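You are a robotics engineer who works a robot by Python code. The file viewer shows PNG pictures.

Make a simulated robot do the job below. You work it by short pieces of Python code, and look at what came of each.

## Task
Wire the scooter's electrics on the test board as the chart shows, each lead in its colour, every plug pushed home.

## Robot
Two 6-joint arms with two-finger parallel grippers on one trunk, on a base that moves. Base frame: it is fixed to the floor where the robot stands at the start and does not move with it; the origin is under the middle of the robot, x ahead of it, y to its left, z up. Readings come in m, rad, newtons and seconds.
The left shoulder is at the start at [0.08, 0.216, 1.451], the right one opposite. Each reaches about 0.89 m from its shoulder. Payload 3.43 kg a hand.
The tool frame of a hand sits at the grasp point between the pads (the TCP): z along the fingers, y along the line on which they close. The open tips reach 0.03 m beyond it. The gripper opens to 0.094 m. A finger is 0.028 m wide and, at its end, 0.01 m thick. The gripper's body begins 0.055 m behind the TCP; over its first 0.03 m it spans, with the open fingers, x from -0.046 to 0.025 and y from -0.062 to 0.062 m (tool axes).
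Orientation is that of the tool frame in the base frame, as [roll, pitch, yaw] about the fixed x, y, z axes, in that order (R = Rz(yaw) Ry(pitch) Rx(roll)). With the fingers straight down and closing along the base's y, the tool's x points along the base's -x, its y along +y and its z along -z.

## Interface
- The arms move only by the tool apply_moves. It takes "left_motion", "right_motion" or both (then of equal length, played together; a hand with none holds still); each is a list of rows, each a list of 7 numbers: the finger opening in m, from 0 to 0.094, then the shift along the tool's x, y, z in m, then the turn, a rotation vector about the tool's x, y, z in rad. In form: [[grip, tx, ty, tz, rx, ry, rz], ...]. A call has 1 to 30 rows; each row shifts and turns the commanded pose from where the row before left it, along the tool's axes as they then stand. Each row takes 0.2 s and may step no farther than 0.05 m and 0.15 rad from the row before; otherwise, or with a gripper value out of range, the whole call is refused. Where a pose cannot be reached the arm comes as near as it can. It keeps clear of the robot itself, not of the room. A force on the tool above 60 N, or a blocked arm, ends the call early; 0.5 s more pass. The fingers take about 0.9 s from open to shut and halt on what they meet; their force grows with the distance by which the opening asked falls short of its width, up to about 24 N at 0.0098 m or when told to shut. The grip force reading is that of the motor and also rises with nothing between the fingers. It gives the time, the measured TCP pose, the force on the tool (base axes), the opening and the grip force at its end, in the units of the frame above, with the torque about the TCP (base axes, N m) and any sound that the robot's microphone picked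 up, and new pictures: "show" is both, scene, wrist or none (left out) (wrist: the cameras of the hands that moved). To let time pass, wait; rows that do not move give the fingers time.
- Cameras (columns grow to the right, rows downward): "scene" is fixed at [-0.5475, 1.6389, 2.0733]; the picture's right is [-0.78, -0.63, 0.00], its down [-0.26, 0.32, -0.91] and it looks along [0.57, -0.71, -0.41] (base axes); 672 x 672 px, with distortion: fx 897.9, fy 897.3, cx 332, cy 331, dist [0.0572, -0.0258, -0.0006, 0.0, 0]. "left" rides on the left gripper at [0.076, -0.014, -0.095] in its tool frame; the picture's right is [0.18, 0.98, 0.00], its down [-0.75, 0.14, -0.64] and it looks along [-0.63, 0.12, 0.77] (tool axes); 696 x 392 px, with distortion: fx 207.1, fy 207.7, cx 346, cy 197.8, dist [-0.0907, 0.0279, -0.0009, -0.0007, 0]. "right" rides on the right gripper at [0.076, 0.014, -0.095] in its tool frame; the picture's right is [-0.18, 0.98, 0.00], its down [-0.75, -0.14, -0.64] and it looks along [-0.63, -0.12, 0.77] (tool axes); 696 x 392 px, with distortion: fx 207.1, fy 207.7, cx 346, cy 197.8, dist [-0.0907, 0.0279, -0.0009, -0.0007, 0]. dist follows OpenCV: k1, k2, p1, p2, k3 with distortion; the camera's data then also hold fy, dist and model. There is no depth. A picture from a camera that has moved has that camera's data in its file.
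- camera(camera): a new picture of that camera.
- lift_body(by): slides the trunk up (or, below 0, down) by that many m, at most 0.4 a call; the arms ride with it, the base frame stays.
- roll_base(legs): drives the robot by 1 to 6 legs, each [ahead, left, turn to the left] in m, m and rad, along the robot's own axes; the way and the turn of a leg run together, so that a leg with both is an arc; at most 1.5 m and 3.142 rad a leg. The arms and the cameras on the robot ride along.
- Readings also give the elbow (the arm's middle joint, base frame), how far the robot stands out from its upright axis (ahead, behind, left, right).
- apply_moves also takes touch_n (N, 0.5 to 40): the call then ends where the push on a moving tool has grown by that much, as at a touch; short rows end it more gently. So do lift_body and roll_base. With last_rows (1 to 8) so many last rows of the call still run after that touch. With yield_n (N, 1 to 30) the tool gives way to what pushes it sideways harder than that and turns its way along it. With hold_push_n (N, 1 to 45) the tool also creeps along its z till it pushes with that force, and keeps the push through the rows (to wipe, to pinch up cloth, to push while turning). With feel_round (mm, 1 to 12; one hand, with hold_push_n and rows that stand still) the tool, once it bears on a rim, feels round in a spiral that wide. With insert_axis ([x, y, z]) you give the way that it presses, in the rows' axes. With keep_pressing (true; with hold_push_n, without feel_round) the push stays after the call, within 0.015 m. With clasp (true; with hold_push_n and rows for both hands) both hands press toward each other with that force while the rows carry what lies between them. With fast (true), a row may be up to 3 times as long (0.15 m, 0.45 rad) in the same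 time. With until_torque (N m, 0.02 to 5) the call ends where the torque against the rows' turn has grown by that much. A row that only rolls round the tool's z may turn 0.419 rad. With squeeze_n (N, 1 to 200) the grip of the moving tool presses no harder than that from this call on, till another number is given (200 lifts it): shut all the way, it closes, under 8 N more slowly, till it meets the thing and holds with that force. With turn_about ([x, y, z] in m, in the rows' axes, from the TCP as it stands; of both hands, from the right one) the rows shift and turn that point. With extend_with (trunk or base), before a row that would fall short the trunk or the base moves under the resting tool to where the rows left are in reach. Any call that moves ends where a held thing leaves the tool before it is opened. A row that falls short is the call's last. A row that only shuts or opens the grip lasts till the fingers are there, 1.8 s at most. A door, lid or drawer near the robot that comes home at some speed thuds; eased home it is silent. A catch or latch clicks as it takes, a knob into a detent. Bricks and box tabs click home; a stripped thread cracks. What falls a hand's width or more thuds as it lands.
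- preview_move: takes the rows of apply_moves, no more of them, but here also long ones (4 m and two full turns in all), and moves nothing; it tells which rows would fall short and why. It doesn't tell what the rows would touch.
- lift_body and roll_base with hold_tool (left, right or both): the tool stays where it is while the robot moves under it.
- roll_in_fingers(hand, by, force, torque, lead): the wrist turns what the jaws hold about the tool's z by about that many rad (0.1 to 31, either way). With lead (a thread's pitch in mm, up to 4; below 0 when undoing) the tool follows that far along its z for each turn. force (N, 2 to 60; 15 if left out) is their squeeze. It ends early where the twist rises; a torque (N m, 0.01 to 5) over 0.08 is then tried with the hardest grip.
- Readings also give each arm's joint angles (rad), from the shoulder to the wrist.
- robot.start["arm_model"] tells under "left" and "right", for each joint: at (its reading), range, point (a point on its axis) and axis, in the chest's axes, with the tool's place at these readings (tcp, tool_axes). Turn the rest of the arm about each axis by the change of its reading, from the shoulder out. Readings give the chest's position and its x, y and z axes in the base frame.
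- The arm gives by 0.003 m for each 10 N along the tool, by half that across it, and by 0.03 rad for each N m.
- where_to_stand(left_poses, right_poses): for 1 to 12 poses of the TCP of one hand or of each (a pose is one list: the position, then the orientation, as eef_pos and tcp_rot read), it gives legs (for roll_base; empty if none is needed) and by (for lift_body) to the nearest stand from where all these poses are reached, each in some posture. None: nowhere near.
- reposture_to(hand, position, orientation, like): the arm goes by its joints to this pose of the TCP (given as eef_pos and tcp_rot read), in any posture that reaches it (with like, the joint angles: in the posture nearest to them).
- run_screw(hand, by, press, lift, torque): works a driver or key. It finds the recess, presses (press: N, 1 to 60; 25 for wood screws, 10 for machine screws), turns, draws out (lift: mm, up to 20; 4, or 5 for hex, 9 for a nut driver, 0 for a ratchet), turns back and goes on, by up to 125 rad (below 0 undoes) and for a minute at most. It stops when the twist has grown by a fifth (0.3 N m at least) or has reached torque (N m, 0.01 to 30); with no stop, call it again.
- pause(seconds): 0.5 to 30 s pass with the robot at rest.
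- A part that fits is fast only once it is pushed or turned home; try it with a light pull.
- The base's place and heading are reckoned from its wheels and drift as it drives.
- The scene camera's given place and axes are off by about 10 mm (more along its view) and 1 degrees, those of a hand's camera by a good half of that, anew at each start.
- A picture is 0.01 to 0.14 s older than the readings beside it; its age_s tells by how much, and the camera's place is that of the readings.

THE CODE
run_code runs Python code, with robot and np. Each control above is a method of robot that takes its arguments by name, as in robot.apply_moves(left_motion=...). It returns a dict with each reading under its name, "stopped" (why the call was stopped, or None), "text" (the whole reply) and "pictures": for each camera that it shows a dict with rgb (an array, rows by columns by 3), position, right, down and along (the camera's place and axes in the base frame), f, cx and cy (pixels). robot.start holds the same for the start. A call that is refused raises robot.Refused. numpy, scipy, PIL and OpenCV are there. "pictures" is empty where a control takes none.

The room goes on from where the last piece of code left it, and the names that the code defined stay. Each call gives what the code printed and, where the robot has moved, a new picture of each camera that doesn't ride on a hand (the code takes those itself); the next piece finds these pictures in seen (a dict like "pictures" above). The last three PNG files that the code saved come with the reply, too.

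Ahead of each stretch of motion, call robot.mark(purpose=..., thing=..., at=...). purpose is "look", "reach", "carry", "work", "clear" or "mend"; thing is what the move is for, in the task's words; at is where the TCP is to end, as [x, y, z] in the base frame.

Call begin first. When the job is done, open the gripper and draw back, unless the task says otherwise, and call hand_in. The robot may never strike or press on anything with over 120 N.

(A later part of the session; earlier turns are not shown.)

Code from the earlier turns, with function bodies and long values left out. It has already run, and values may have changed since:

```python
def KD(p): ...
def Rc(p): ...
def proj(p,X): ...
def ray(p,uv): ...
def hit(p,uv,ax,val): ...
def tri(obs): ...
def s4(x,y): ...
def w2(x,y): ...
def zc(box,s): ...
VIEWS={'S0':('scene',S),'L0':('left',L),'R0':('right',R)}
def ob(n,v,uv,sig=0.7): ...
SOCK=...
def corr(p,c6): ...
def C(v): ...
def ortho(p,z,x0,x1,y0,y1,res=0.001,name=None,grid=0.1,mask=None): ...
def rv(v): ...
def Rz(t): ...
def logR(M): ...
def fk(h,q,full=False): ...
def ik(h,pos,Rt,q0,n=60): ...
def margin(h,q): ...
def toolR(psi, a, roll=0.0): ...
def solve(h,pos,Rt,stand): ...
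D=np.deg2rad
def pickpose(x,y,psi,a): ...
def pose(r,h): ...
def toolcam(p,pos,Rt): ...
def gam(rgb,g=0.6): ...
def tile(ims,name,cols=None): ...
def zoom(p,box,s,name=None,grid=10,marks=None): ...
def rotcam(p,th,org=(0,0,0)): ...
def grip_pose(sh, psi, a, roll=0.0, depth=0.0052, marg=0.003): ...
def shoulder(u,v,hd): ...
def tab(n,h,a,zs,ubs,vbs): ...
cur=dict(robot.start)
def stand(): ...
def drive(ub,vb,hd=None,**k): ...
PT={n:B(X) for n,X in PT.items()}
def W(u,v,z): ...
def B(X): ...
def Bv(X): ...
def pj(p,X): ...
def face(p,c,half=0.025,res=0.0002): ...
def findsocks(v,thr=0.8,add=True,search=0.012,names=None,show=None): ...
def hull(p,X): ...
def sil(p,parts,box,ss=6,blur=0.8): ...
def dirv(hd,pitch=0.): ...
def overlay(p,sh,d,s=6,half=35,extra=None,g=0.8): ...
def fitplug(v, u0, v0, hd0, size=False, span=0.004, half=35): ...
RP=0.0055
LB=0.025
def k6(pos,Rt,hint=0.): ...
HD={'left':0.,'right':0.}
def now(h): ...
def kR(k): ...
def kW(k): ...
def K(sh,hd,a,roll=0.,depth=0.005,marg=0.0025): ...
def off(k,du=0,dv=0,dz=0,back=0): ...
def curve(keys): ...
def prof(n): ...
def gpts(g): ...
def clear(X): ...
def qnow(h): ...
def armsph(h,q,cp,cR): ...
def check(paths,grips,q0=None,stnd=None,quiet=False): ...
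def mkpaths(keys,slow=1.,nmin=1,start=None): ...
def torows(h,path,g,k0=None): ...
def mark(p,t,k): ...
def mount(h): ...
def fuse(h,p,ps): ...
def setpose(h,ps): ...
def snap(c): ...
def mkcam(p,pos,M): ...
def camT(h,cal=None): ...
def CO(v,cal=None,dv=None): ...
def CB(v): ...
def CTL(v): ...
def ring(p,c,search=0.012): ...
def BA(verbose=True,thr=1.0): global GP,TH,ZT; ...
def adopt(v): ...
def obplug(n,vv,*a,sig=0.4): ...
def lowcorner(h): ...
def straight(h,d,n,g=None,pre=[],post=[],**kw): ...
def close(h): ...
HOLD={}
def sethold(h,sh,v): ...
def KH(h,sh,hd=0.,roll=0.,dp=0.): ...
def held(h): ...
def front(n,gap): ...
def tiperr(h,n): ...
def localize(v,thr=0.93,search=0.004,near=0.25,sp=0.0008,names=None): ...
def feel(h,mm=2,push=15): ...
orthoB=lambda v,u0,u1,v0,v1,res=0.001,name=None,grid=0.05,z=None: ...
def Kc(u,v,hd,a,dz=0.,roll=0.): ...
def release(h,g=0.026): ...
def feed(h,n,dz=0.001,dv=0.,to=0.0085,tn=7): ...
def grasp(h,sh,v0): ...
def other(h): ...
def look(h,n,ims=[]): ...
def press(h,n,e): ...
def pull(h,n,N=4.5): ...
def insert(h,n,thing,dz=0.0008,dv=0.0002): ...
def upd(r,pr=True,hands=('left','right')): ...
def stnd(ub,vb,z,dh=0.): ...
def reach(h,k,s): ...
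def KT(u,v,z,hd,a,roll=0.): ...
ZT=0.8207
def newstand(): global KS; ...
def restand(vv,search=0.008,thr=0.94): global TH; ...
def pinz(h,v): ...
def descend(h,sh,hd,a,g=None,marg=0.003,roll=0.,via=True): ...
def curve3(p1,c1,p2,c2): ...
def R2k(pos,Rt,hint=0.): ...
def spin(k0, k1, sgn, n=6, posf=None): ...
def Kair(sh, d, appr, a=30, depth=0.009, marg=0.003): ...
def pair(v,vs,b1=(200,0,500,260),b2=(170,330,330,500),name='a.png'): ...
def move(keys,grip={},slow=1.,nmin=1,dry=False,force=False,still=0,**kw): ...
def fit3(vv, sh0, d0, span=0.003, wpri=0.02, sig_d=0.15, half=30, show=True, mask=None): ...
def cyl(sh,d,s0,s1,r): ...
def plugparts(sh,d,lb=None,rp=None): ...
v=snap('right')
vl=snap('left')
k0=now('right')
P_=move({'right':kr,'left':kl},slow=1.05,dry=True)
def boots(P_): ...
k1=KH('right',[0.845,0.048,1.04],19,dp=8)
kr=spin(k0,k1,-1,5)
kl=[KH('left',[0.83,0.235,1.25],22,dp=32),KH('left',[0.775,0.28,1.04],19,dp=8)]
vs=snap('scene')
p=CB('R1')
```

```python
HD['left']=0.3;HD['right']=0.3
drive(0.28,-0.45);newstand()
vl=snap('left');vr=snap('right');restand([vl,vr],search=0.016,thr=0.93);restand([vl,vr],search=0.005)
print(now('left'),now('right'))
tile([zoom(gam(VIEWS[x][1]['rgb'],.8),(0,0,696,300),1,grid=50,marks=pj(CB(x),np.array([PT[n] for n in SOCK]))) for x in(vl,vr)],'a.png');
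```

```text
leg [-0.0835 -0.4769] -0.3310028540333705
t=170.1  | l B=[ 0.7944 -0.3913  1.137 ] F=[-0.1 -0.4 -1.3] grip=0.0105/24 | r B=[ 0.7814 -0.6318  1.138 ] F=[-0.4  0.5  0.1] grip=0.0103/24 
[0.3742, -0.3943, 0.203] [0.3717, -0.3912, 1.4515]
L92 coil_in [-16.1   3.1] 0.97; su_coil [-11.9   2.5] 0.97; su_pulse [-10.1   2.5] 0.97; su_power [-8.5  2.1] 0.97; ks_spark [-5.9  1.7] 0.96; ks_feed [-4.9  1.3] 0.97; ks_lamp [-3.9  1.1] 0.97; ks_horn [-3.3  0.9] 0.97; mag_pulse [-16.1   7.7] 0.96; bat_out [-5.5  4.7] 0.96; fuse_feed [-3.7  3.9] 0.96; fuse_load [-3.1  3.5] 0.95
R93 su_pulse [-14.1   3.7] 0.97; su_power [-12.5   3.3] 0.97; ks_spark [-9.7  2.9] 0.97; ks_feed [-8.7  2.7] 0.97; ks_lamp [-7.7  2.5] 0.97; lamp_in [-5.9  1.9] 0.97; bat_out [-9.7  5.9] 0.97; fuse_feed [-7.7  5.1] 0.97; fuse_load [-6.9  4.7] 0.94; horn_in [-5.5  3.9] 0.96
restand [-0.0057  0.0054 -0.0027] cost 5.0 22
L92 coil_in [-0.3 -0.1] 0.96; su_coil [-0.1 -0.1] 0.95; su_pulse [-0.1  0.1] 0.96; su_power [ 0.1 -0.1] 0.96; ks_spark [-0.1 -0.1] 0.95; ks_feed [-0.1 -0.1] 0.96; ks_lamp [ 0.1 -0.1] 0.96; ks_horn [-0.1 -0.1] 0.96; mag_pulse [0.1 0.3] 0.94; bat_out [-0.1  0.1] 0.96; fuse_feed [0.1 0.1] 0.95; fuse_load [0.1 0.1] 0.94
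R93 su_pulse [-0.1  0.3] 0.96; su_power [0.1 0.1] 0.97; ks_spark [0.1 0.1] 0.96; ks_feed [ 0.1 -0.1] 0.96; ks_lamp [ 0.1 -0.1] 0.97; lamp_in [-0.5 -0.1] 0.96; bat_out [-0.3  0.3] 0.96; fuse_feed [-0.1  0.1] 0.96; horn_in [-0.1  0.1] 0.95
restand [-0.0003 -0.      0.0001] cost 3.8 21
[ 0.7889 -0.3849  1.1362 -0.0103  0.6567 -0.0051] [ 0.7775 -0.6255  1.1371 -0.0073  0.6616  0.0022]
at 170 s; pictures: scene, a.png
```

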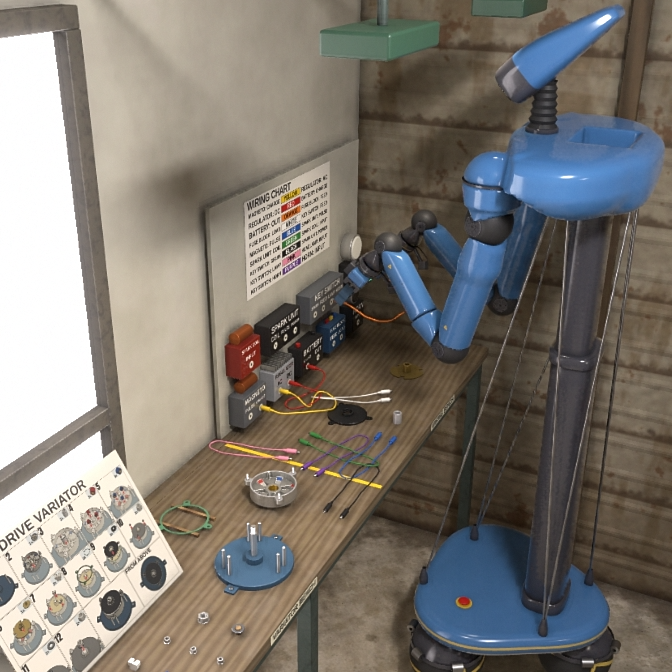

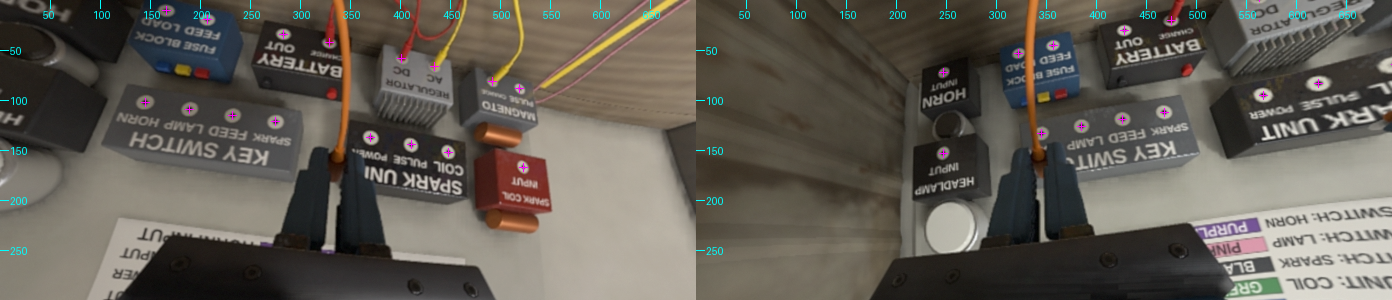

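```python
for x in(vl,vr): findsocks(x,search=0.003,thr=0.945)
BA();ZT=0.8207;adopt(vl);adopt(vr);print({n:float(PT[n][1].round(4)) for n in SOCK})
kI=KH('left',front('bat_out',0.008));kWr=KH('right',[0.86,-0.705,0.90],8)
mark('carry','orange lead plug to BATTERY: OUT',kI)
move({'left':[KH('left',[0.875,-0.478,0.90],0),kI],'right':[KH('right',[0.845,-0.70,0.94],6),kWr]},slow=1.2,still=1)
v=look('left','bat_out');vr=snap('right');localize(vr,near=.35)
overlay(CB(vr),*held('left'),g=.7,half=30,s=10,extra=[pj(CB(vr),PT['bat_out'])]).save('b.png')
```

```text
L92 coil_in [-0.1 -0.1] 0.96; su_coil [-0.1 -0.1] 0.95; su_pulse [-0.1  0.1] 0.96; su_power [ 0.1 -0.1] 0.96; ks_spark [-0.1 -0.1] 0.95; ks_feed [ 0.1 -0.1] 0.96; ks_lamp [ 0.1 -0.1] 0.96; ks_horn [ 0.1 -0.1] 0.96; bat_out [-0.1  0.1] 0.96; fuse_feed [0.1 0.1] 0.95
R93 su_pulse [0.1 0.1] 0.96; su_power [ 0.1 -0.1] 0.97; ks_spark [ 0.1 -0.1] 0.96; ks_feed [ 0.1 -0.1] 0.96; ks_lamp [ 0.1 -0.3] 0.97; lamp_in [-0.5 -0.1] 0.96; bat_out [-0.3  0.3] 0.96; fuse_feed [-0.1  0.1] 0.96; horn_in [0.1 0.1] 0.95
cost 38.8 L [ 0.0073 -0.0002  0.0055  0.0001  0.0023  0.0083] R [-0.0001  0.0017  0.0038 -0.0071  0.0052  0.0058] GP [0.8208 0.0136 0.03   0.0008] STD [ 0.2099  0.0117 -0.0072] rows 0.8681 1.0181
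 res []
{'coil_in': -0.0902, 'su_coil': -0.2222, 'su_pulse': -0.2801, 'su_power': -0.338, 'ks_spark': -0.4658, 'ks_feed': -0.5219, 'ks_lamp': -0.5778, 'ks_horn': -0.6337, 'lamp_in': -0.7848, 'mag_pulse': -0.0773, 'mag_charge': -0.1336, 'reg_ac': -0.2425, 'reg_dc': -0.2983, 'bat_charge': -0.4151, 'bat_out': -0.485, 'fuse_feed': -0.5966, 'fuse_load': -0.6525, 'horn_in': -0.7849}
left rows 11 ikerr 0.0000 margin 0.29 dq 0.15 q [-0.53  0.4   1.1  -0.29 -1.06  0.62] {}
right rows 11 ikerr 0.0000 margin 0.26 dq 0.09 q [ 0.14  0.08  1.64  0.15 -1.22 -0.3 ] {}
 arms apart 0.115
t=172.9  | l B=[ 0.8774 -0.4849  0.8962] F=[ 1.1  0.5 -0.1] grip=0.0105/24 | r B=[ 0.8326 -0.7094  0.9259] F=[-0.2 -0.2  0.1] grip=0.0103/24 
  err mm [0.2 0.1 0.9] deg [-0.14  0.1  -0.02]
  err mm [ 1.  -0.4  0.2] deg [-0.06  0.01  0.28]
L94 fuse_feed [0.5 1.3] 0.98; fuse_load [0.5 1.3] 0.97
  local [-0.3 -0.2 -1.1] cost 0.9
  pin tip minus socket (mm) [-7.2 -0.8 -0.3] dir [ 1.    -0.002  0.003]
R95 ks_spark [0.5 0.5] 0.96; ks_feed [0.5 0.5] 0.96; bat_out [0.3 0.1] 0.96; fuse_feed [-0.1  0.1] 0.97; fuse_load [-0.3  0.1] 0.97; horn_in [0.1 0.1] 0.97
  local [ 0.3  0.2 -0.2] cost 1.4
at 173 s; pictures: scene, a.png, b.png
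```

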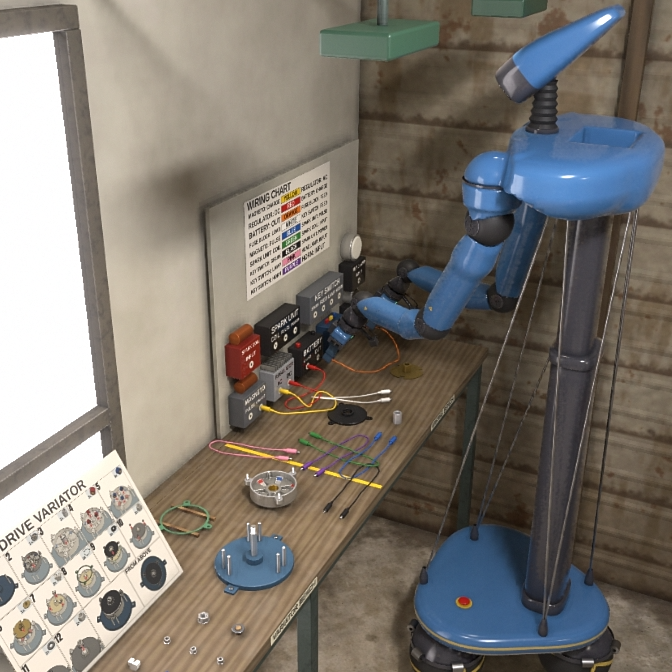

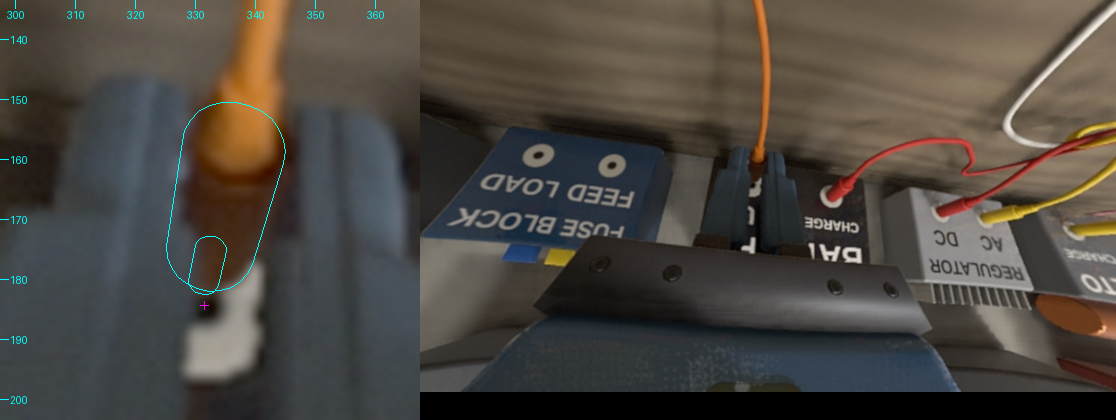

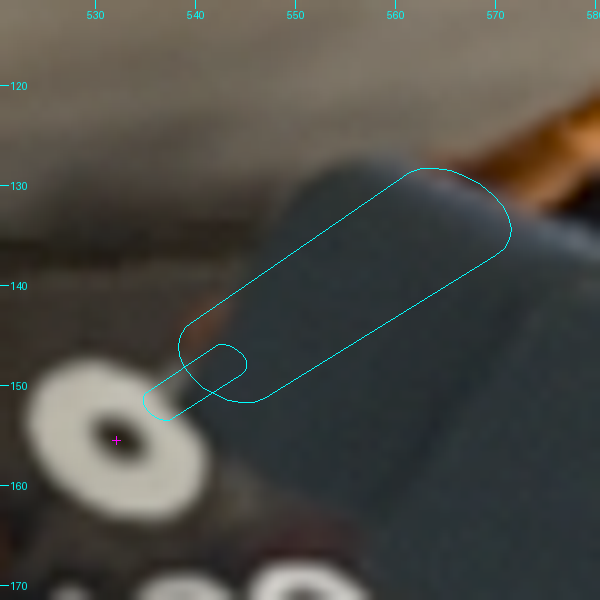

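```python
insert('left','bat_out','orange lead plug into BATTERY: OUT',dz=0.0009,dv=0.)
```

```text
pin tip minus socket (mm) [-7.2 -0.8 -0.3] dir [ 1.    -0.002  0.003]
t=175.8 stopped in row 10 (left hand): the force on the tool changed by as much as was asked; the  | l B=[ 0.8899 -0.4851  0.8952] F=[-2.   2.2  0.1] grip=0.0105/24 
L96 fuse_feed [ 0.1 -1.1] 0.97; fuse_load [-0.1 -0.9] 0.97
  local [ 0.3 -0.3  0.8] cost 0.8
  pin tip minus socket (mm) [ 4.1 -0.1  0. ] dir [ 1.     0.005 -0.009]
t=177.2  | l B=[ 0.8958 -0.4852  0.8951] F=[-12.6   0.6  -0.3] grip=0.0105/24 ['heard: snap']
L97 fuse_feed [ 0.3 -0.5] 0.98; fuse_load [ 0.3 -0.7] 0.97
  local [-0.1 -0.2  0.6] cost 0.5
  pin tip minus socket (mm) [ 9.9 -0.1 -0.3] dir [ 1.    -0.003 -0.013]
t=178.3  | l B=[ 0.8953 -0.4851  0.8952] F=[ 3.6  0.2 -4. ] grip=0.0105/24 
L98 fuse_feed [-0.1 -0.3] 0.98; fuse_load [ 0.1 -0.3] 0.97
  local [-0.1  0.1  0.3] cost 0.2
  pin tip minus socket (mm) [10.4 -0.5  0. ] dir [ 1.    -0.004  0.003]
  HOLDS
L99 fuse_feed [-0.1 -0.1] 0.98; fuse_load [-0.1 -0.1] 0.97
  local [0.  0.1 0.1] cost 0.0
  pin tip minus socket (mm) [10.5 -0.5  0.1] dir [ 1.    -0.004  0.003]
at 178 s; pictures: scene, a.png
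```

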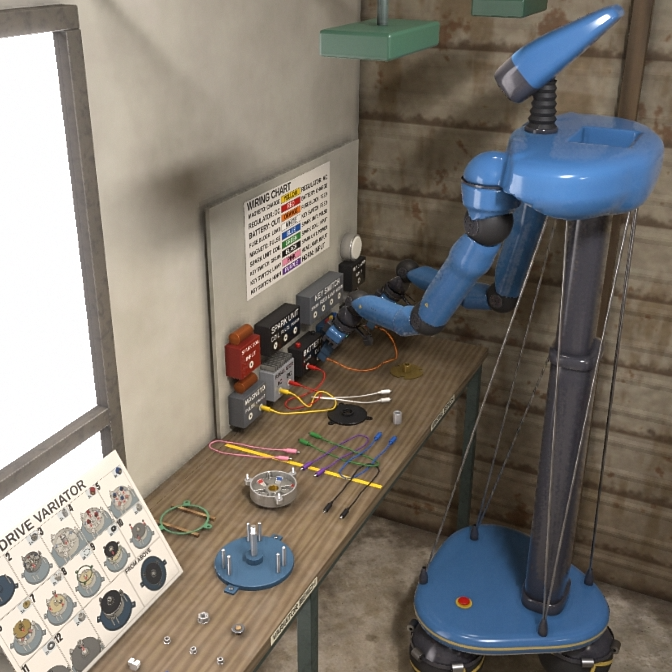

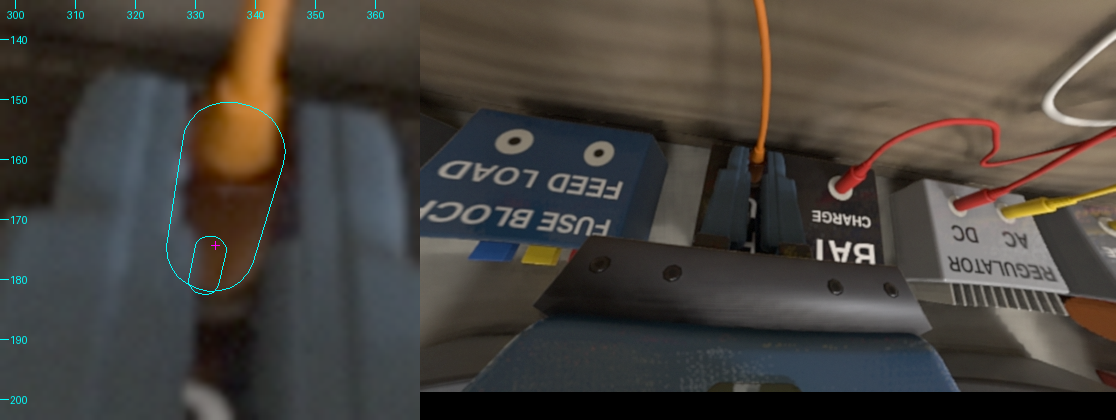

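```python
vs=snap('scene');orthoB(vs,0.52,0.92,-0.7,-0.2,0.0007,'a.png',z=ZT+RP)
s=stand()
for u_,v_,hd_ in((0.652,-0.401,-117),(0.65,-0.478,-130),(0.66,-0.39,-130),(0.66,-0.39,-145)):
    sh=np.r_[np.array([u_,v_,0])[:2]+dirv(D(hd_))[:2]*LB/2,ZT+RP];print(hd_,[reach('left',K(sh,hd_,a_),s) for a_ in(22,30)],[reach('left',off(K(sh,hd_,a_),dz=.04),s) for a_ in(22,30)])
```

```text
-117 ['0.38', '0.35'] ['0.26', '0.23']
-130 ['0.39', '0.37'] ['0.27', '0.25']
-130 ['0.30', '0.25'] ['0.18', '0.14']
-145 ['0.24', '0.19'] ['0.12', '0.06']
at 178 s; pictures: a.png
```

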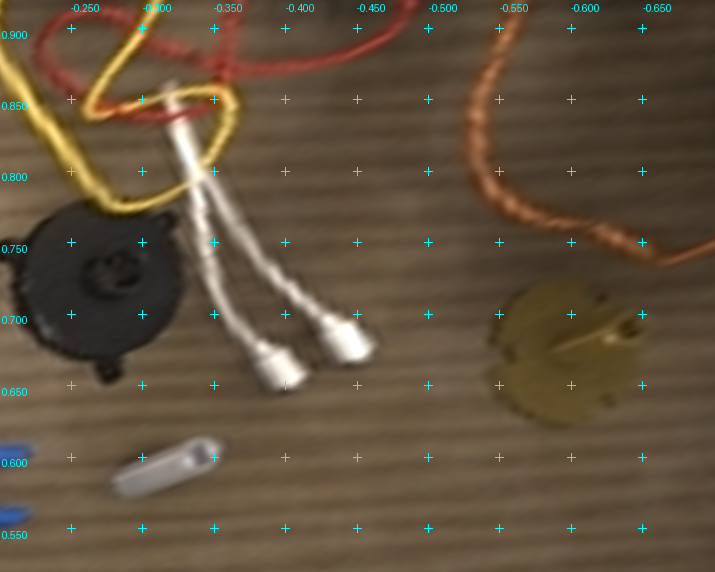

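```python
k0=now('left');shW=np.array([0.674,-0.4526,ZT+RP]);kp=off(K(shW,-130,27),dz=0.035,back=0.025)
kl=[off(k0,back=0.03,du=-0.004),KT(0.79,-0.43,0.965,-45,30),kp]
kI=KH('right',front('fuse_feed',0.008));kr=[KH('right',[0.868,-0.68,0.892],7),KH('right',[0.89,-0.61,0.873],1),kI]
move({'left':kl,'right':kr},{'left':0.026},dry=True)
mark('clear','orange lead plug',kl[0]);release('left',0.026)
mark('carry','orange lead plug to FUSE BLOCK: FEED',kI)
move({'left':kl,'right':kr},still=1)
v=look('right','fuse_feed')
```

```text
left rows 20 ikerr 0.0000 margin 0.17 dq 0.19 q [-0.27  0.17  1.49  0.44 -1.84 -1.91] {('fing', 'lowbox'): (0.0113, 0)}
right rows 20 ikerr 0.0000 margin 0.79 dq 0.03 q [-0.17  0.21  1.38 -0.09 -1.07  0.19] {}
 arms apart 0.108
t=179.5  | l B=[ 0.8933 -0.4828  0.8976] F=[0.5 0.1 0.1] grip=0.0264/0 
left rows 20 ikerr 0.0000 margin 0.17 dq 0.19 q [-0.27  0.18  1.48  0.44 -1.84 -1.91] {('fing', 'lowbox'): (0.0133, 0)}
right rows 20 ikerr 0.0000 margin 0.79 dq 0.03 q [-0.17  0.21  1.37 -0.09 -1.07  0.19] {}
 arms apart 0.109
t=183.9  | l B=[ 0.6977 -0.4258  0.9109] F=[ 0.2  0.4 -1.2] grip=0.0264/0 | r B=[ 0.8801 -0.5965  0.8948] F=[ 0.6 -0.2 -0.5] grip=0.0103/24 
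  err mm [-1.6 -3.5 -0.4] deg [-0.03  0.04 -0.23]
  err mm [1.7 0.2 1. ] deg [0.32 0.18 0.08]
R101 fuse_load [-0.9 -0.7] 0.95; horn_in [-0.9 -0.9] 0.96
  local [0.2 0.7 0.6] cost 0.9
  pin tip minus socket (mm) [-7.   1.6  1.4] dir [1.    0.006 0.003]
at 184 s; pictures: scene, a.png
```

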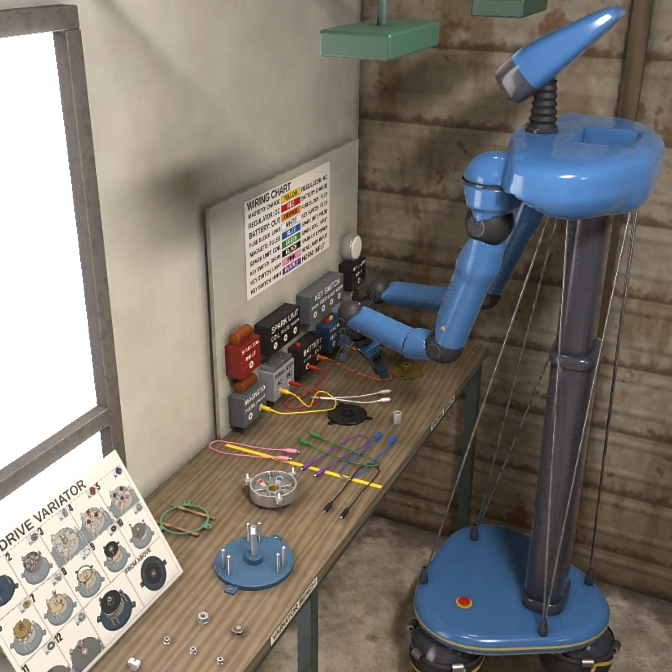

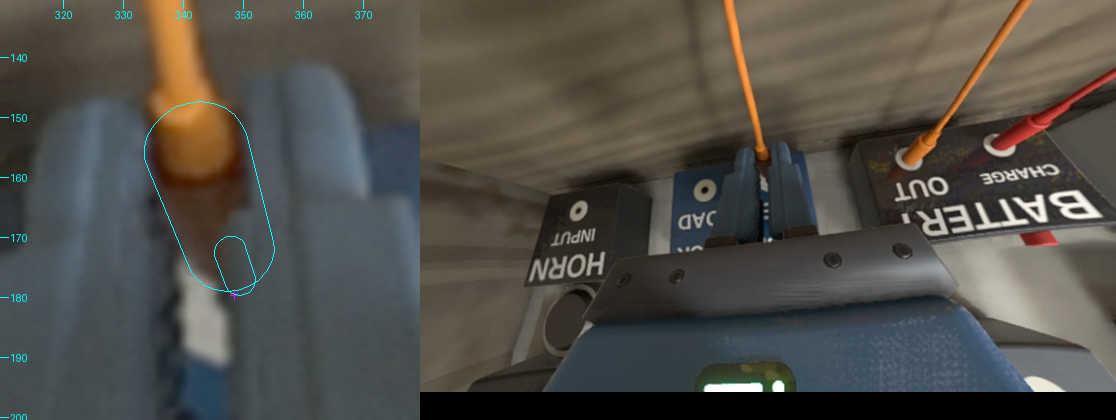

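```python
insert('right','fuse_feed','orange lead plug into FUSE BLOCK: FEED',dz=0.0014,dv=0.0002)
```

```text
pin tip minus socket (mm) [-7.   1.6  1.4] dir [1.    0.006 0.003]
t=186.3 stopped in row 9 (right hand): the force on the tool changed by as much as was asked; the  | r B=[ 0.8889 -0.5974  0.8946] F=[-0.1 -0.1 -0.5] grip=0.0104/24 
R102 fuse_load [-1.1 -0.7] 0.96; horn_in [-1.1 -0.7] 0.96
  local [0.2 0.9 0.5] cost 0.9
  pin tip minus socket (mm) [1.5 0.1 1.4] dir [ 1.     0.005 -0.004]
ON THE RIM?
R103 fuse_load [-0.3  0.1] 0.96; horn_in [0.1 0.1] 0.96
  local [-0.2  0.3  0. ] cost 0.2
  pin tip minus socket (mm) [1.2 0.4 1.4] dir [ 1.     0.005 -0.004]
at 186 s; pictures: scene, a.png
```

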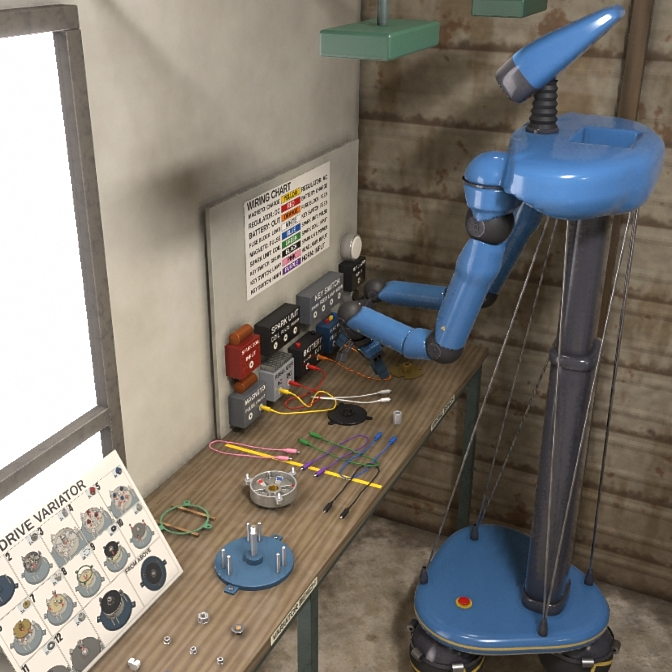

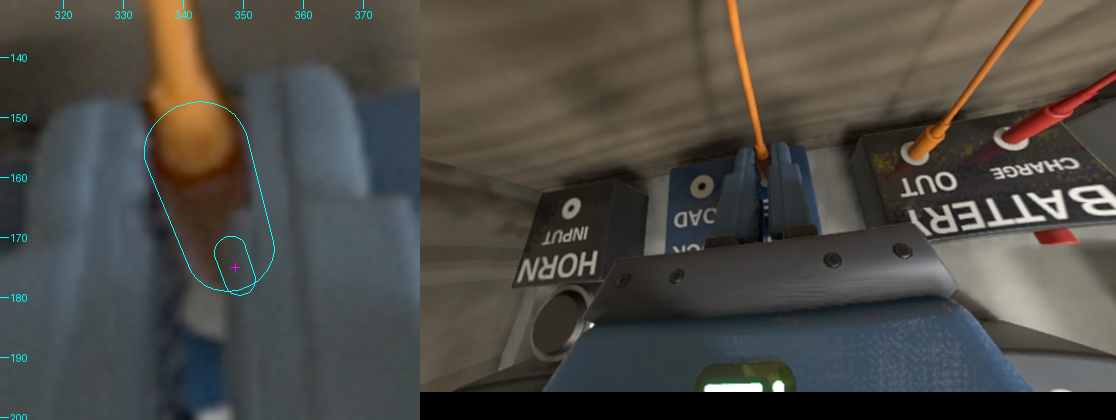

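```python
r=straight('right',[0.0125,0,-0.0003],7,touch_n=14)
v=look('right','fuse_feed')
```

```text
t=188.1 stopped in row 7 (right hand): the force on the tool changed by as much as was asked; the  | r B=[ 0.8917 -0.5973  0.8961] F=[-1.   1.3  0.2] grip=0.0104/24 ['heard: snap']
R104 fuse_load [-0.3 -0.3] 0.96; horn_in [0.1 0.1] 0.96
  local [-0.1  0.3  0.2] cost 0.5
  pin tip minus socket (mm) [5.1 0.3 1.3] dir [ 1.     0.006 -0.008]
at 188 s; pictures: scene, a.png
```

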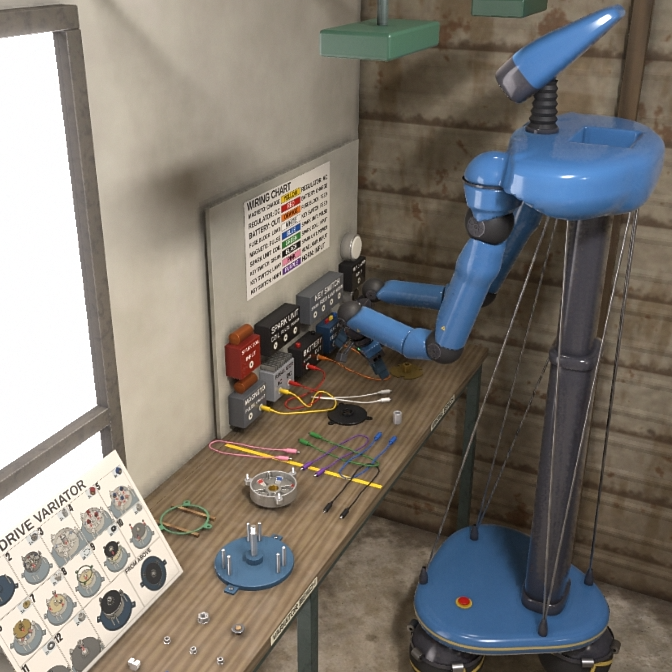

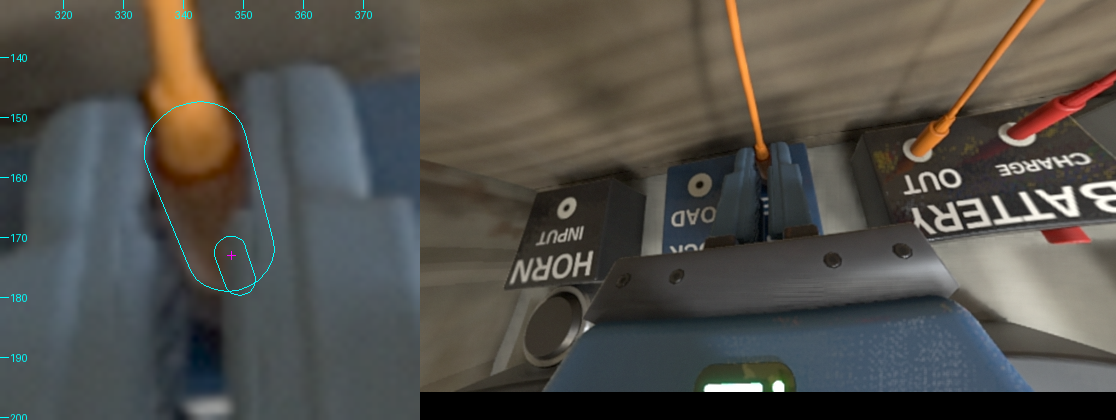

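```python
r=straight('right',[0.0095,0.0004,0],5,touch_n=18)
v=snap('right');localize(v);e=tiperr('right','fuse_feed')
if Bv(r['right_contact_force'])[0]<-9: pull('right','fuse_feed',4.0)
v=look('right','fuse_feed')
```

```text
t=189.4  | r B=[ 0.8929 -0.5977  0.8954] F=[-15.6  -0.9   3.6] grip=0.0104/24 
R105 fuse_load [-0.9 -0.7] 0.96; horn_in [-0.9 -0.7] 0.96
  local [0.2 0.7 0.6] cost 0.7
  pin tip minus socket (mm) [6.7 0.4 1.2] dir [ 1.     0.004 -0.01 ]
t=190.5  | r B=[ 0.8924 -0.5976  0.8949] F=[ 5.7 -1.4 -3. ] grip=0.0103/24 
R106 fuse_load [-1.9 -0.5] 0.95; horn_in [-2.3 -0.7] 0.96
  local [0.5 1.6 0.3] cost 1.5
  pin tip minus socket (mm) [6.5 0.5 1.5] dir [1.    0.003 0.006]
  NOT SURE
R107 fuse_load [-0.1 -0.1] 0.96; horn_in [-0.1 -0.1] 0.96
  local [0.  0.1 0.1] cost 0.0
  pin tip minus socket (mm) [6.6 0.5 1.5] dir [1.    0.003 0.006]
at 191 s; pictures: scene, a.png
```

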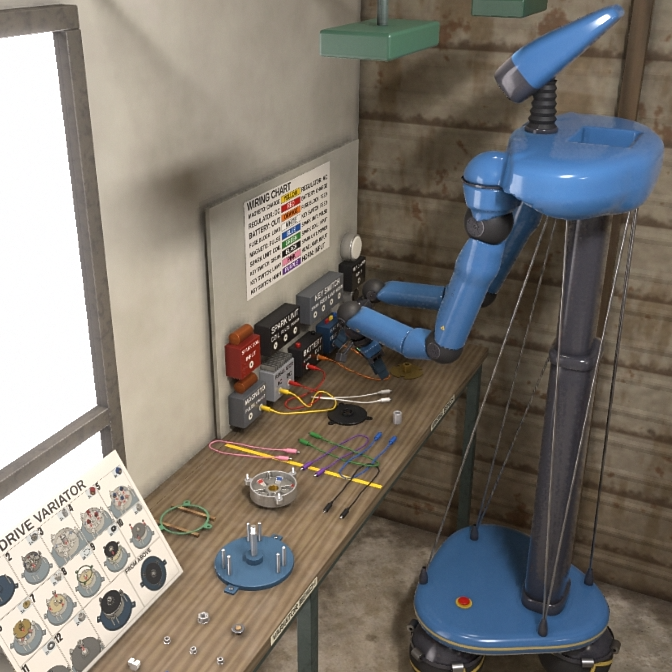

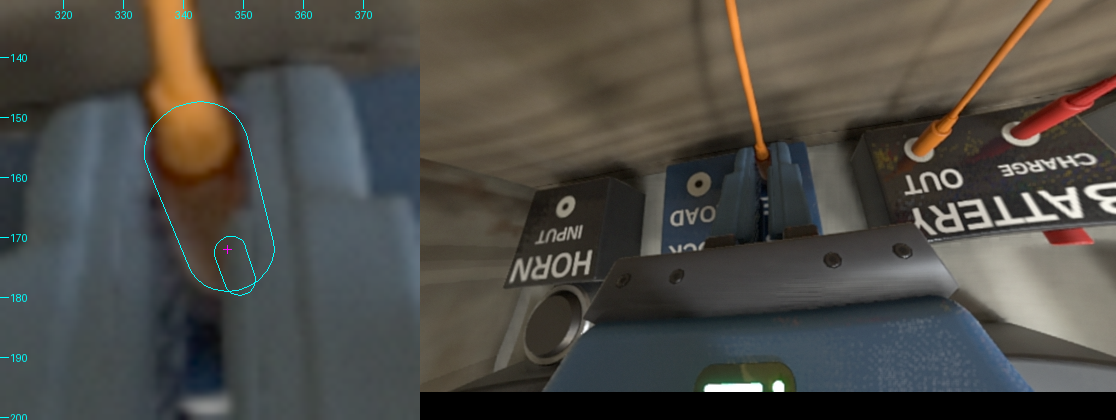

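```python
v=snap('left');shW,hdW,im=fitplug(v,0.682,-0.443,-130);hdW=np.degrees(hdW)
s2,h2,im2=fitplug(v,0.663,-0.396,-130)
tile([im,zoom(gam(VIEWS[v][1]['rgb'],.8),(180,0,520,210),2,grid=50)],'b.png');
```

```text
L108 centre [ 0.6807 -0.4419] hd -140.0 sh [ 0.6711 -0.45    0.8262] cost 0.038 []
L108 centre [ 0.6616 -0.3957] hd -138.9 sh [ 0.6522 -0.4039  0.8262] cost 0.093 []
at 191 s; pictures: b.png
```

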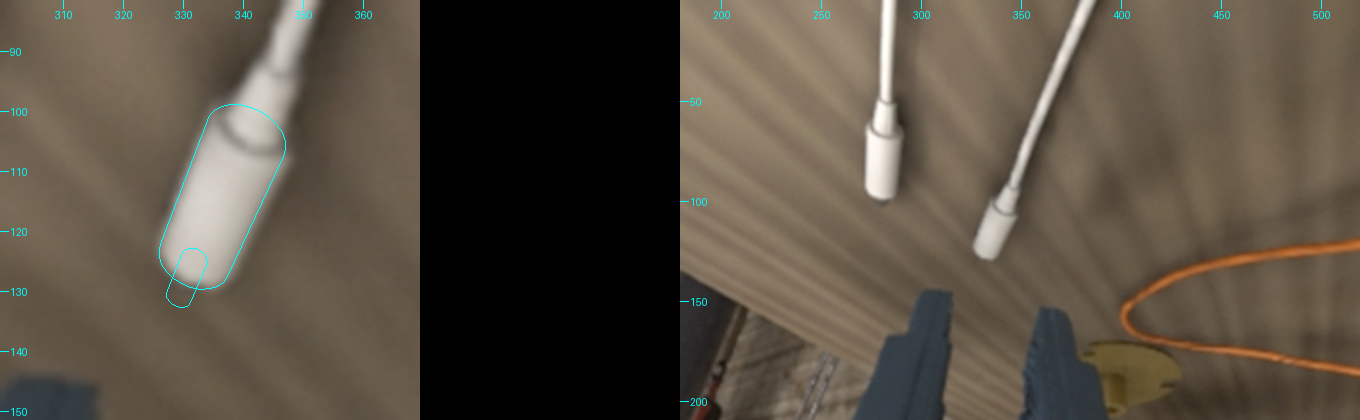

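```python
mark('reach','white lead plug',K(shW,hdW,27))
v=descend('left',shW,hdW,27)
```

```text
left rows 4 ikerr 0.0000 margin 0.17 dq 0.09 q [-0.31  0.22  1.25  0.4  -1.72 -2.11] {('fing', 'table'): (0.002, 3)}
 arms apart 0.112
t=192.3  | l B=[ 0.6914 -0.432   0.8564] F=[ 0.2 -0.6 -0.2] grip=0.0264/0 
  err mm [-1.6 -0.4  0.8] deg [-0.14 -0.07 -0.08]
t=194.1 stopped in row 6 (left hand): the force on the tool changed by as much as was asked; the c | l B=[ 0.692  -0.4309  0.8528] F=[-0.5  0.2  2. ] grip=0.0264/0 
 low corner [ 0.6914 -0.4327  0.8197]
L109 centre [ 0.6809 -0.4433] hd -139.5 sh [ 0.6714 -0.4514  0.8262] cost 0.109 []
  refit minus plan (mm) [ 0.3 -1.4  0. ]
at 194 s; pictures: scene, a.png
```

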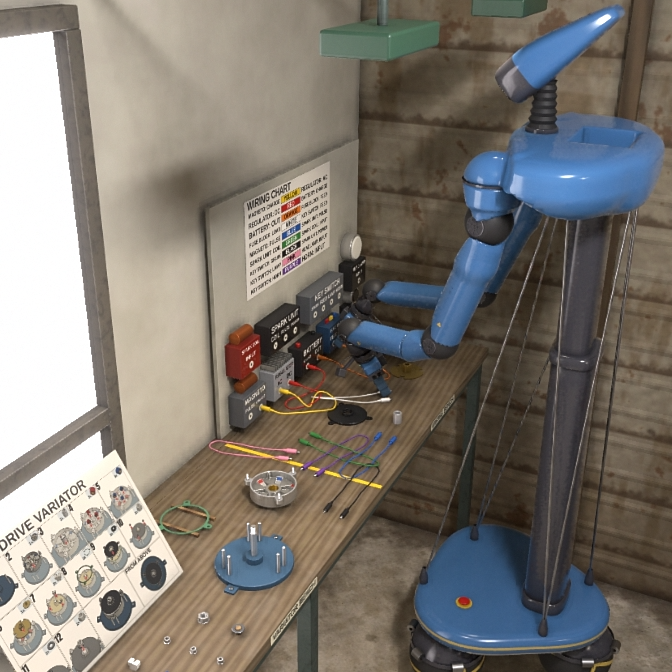

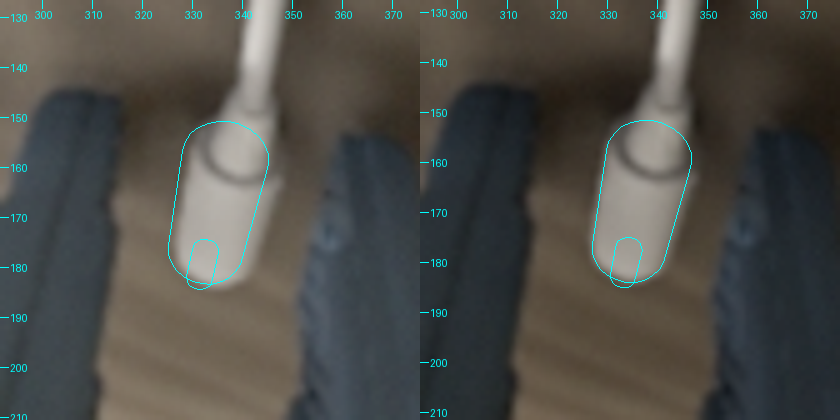

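```python
imL=grasp('left',shW+np.array([0.0002,-0.0007,0]),v);imL.save('a.png')
s0=held('left')[0]
kl=[KH('left',s0+[-0.006,-0.008,0.02],-136),KH('left',[0.655,-0.515,0.90],-105,dp=3),KH('left',[0.70,-0.52,1.05],-65,dp=18),KH('left',[0.775,-0.46,1.27],-28,dp=38),KH('left',[0.885,-0.485,1.42],-12,dp=45)]
ap=np.array([0.8,1,0]);ap/=np.linalg.norm(ap)
kair=Kair([0.837,-0.475,0.954],[0,0,-1],ap);kpre=off(kair,du=-0.03,dv=-0.10,dz=0.01)
k0=now('right');ka=off(k0,back=0.04,du=-0.005,dv=-0.008);kb=KT(0.82,-0.70,0.97,-5,35)
kr=[ka,kb]+spin(kb,kpre,+1,5,lambda t:kb[:3]+(kpre[:3]-kb[:3])*t**2)
P_=move({'right':kr,'left':kl},{'right':.026},slow=1.0,dry=True)
_,Q_=check(P_,{'left':.011,'right':.026},quiet=True)
check(mkpaths({'right':[kair]},start={'right':kr[-1]}),{'right':.026},q0=Q_)
```

```text
t=194.8  | l B=[ 0.6917 -0.4309  0.8531] F=[-1.1 -1.1  1.6] grip=0.0107/24 
shoulder in tool [-0.0131  0.0008  0.0374] tilt [27.0065 -0.0074]
 front corner behind shoulder by 0.0030
left rows 25 ikerr 0.0023 margin 0.00 dq 0.15 q [-0.58  0.64  2.25 -0.36 -1.65  0.09] {('fing', 'table'): (0.0137, 0)}
right rows 25 ikerr 0.0000 margin 0.72 dq 0.16 q [ 0.19 -0.06  1.78  0.95 -1.24  1.95] {('fing', 'lowbox'): (0.0136, 0)}
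 arms apart 0.108
PREVIEW left hand would fall short: row 19 (row 19: joint 3 at its end (1 is at the shoulder); short by 0.036 m and 0.087 rad; another posture of the arm reaches the last pose; with extend_with the robot looks for a place from which the rows are in reach)
right rows 4 ikerr 0.0000 margin 0.80 dq 0.10 q [-0.1   0.01  1.67  0.83 -0.99  2.12] {}
 arms apart 0.186
at 195 s; pictures: scene, a.png
```

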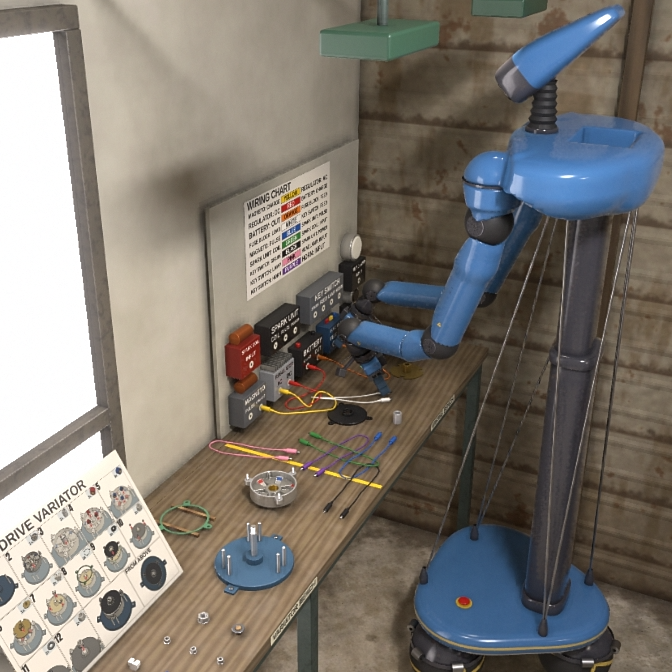

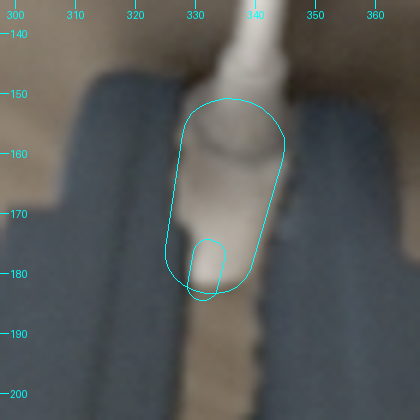

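```python
s_,a_=HOLD['left'];HOLD['left']=(s_-0.002*np.array([-np.cos(a_),0,np.sin(a_)]),a_)
kl=[KH('left',s0+[-0.006,-0.008,0.02],-136),KH('left',[0.66,-0.515,0.90],-105,dp=3),KH('left',[0.73,-0.53,1.05],-68,dp=15),KH('left',[0.81,-0.49,1.26],-40,dp=33),KH('left',[0.885,-0.495,1.42],-22,dp=45)]
P_=move({'right':kr,'left':kl},{'right':.026},slow=1.1,dry=True)
mark('clear','orange lead plug',ka);release('right',0.026)
mark('carry','white lead',kl[-1])
move({'right':kr,'left':kl},slow=1.1,still=2)
v2=snap('right');vs=snap('scene');pair(v2,vs,b2=(270,280,430,450))
```

```text
left rows 28 ikerr 0.0000 margin 0.18 dq 0.13 q [-0.49  0.64  2.26 -0.11 -1.65  0.03] {('fing', 'table'): (0.0106, 0)}
right rows 28 ikerr 0.0000 margin 0.72 dq 0.14 q [ 0.19 -0.06  1.78  0.95 -1.24  1.95] {('fing', 'lowbox'): (0.0125, 0)}
 arms apart 0.093
t=195.6  | r B=[ 0.8923 -0.5971  0.896 ] F=[ 0.1 -0.4  0.9] grip=0.0265/0 
left rows 28 ikerr 0.0000 margin 0.18 dq 0.13 q [-0.49  0.64  2.26 -0.11 -1.65  0.03] {('fing', 'table'): (0.0114, 0)}
right rows 28 ikerr 0.0000 margin 0.72 dq 0.14 q [ 0.19 -0.06  1.77  0.95 -1.24  1.95] {('fing', 'lowbox'): (0.0135, 0)}
 arms apart 0.093
t=202.4  | r B=[ 0.7918 -0.5938  0.9922] F=[-0.3  0.3  0. ] grip=0.0265/0 | l B=[ 0.8476 -0.4803  1.4202] F=[ 0.5 -0.7  0.2] grip=0.0107/24 
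  err mm [-0.4 -0.3 -1.5] deg [ 0.01 -0.16  0.13]
  err mm [-2.   0.5 -0.3] deg [ 0.17  0.01 -0.03]
at 203 s; pictures: scene, a.png
```

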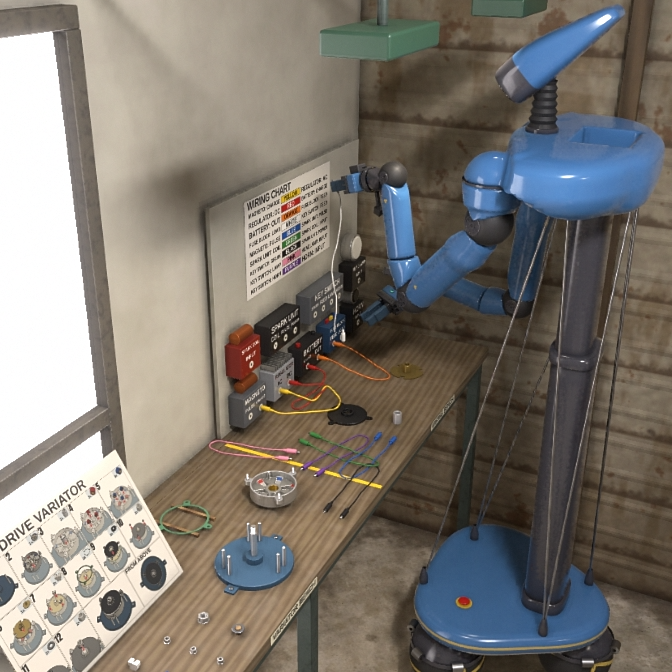

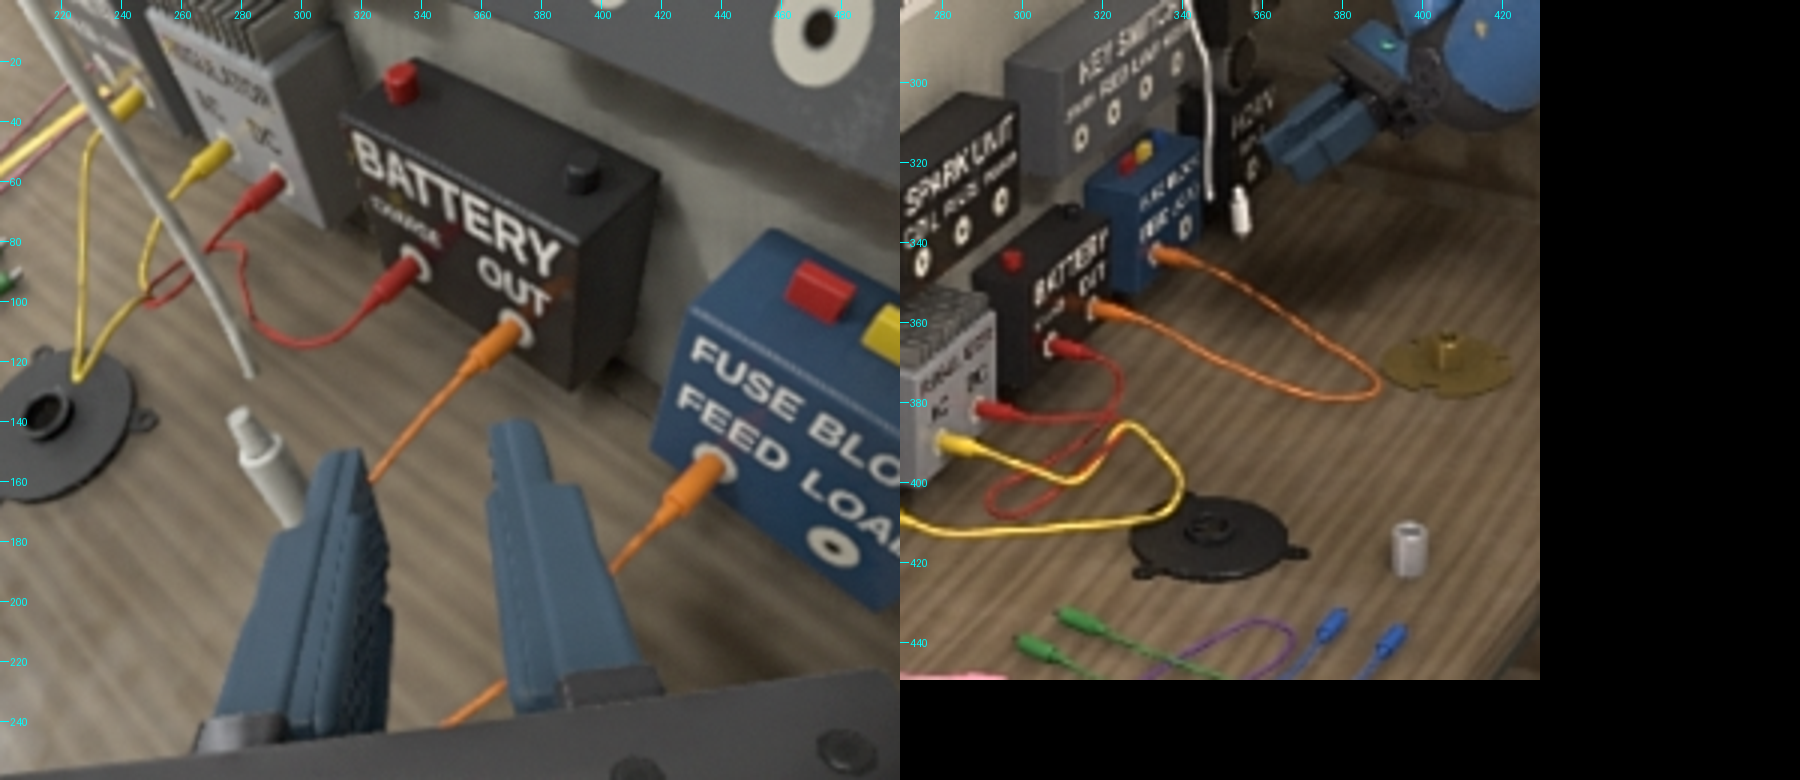

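```python
upd(robot.pause(seconds=2.0),hands=[])
A=[snap('right') for i in range(3)];vs=snap('scene');print(cur['time'])
tile([zoom(gam(VIEWS[x][1]['rgb'],.8),(220,40,380,200),3,grid=20) for x in A]+[zoom(VIEWS[vs][1],(310,290,370,350),8,grid=20)],'a.png');
```

```text
t=206.7  
206.7
at 207 s; pictures: scene, a.png
```

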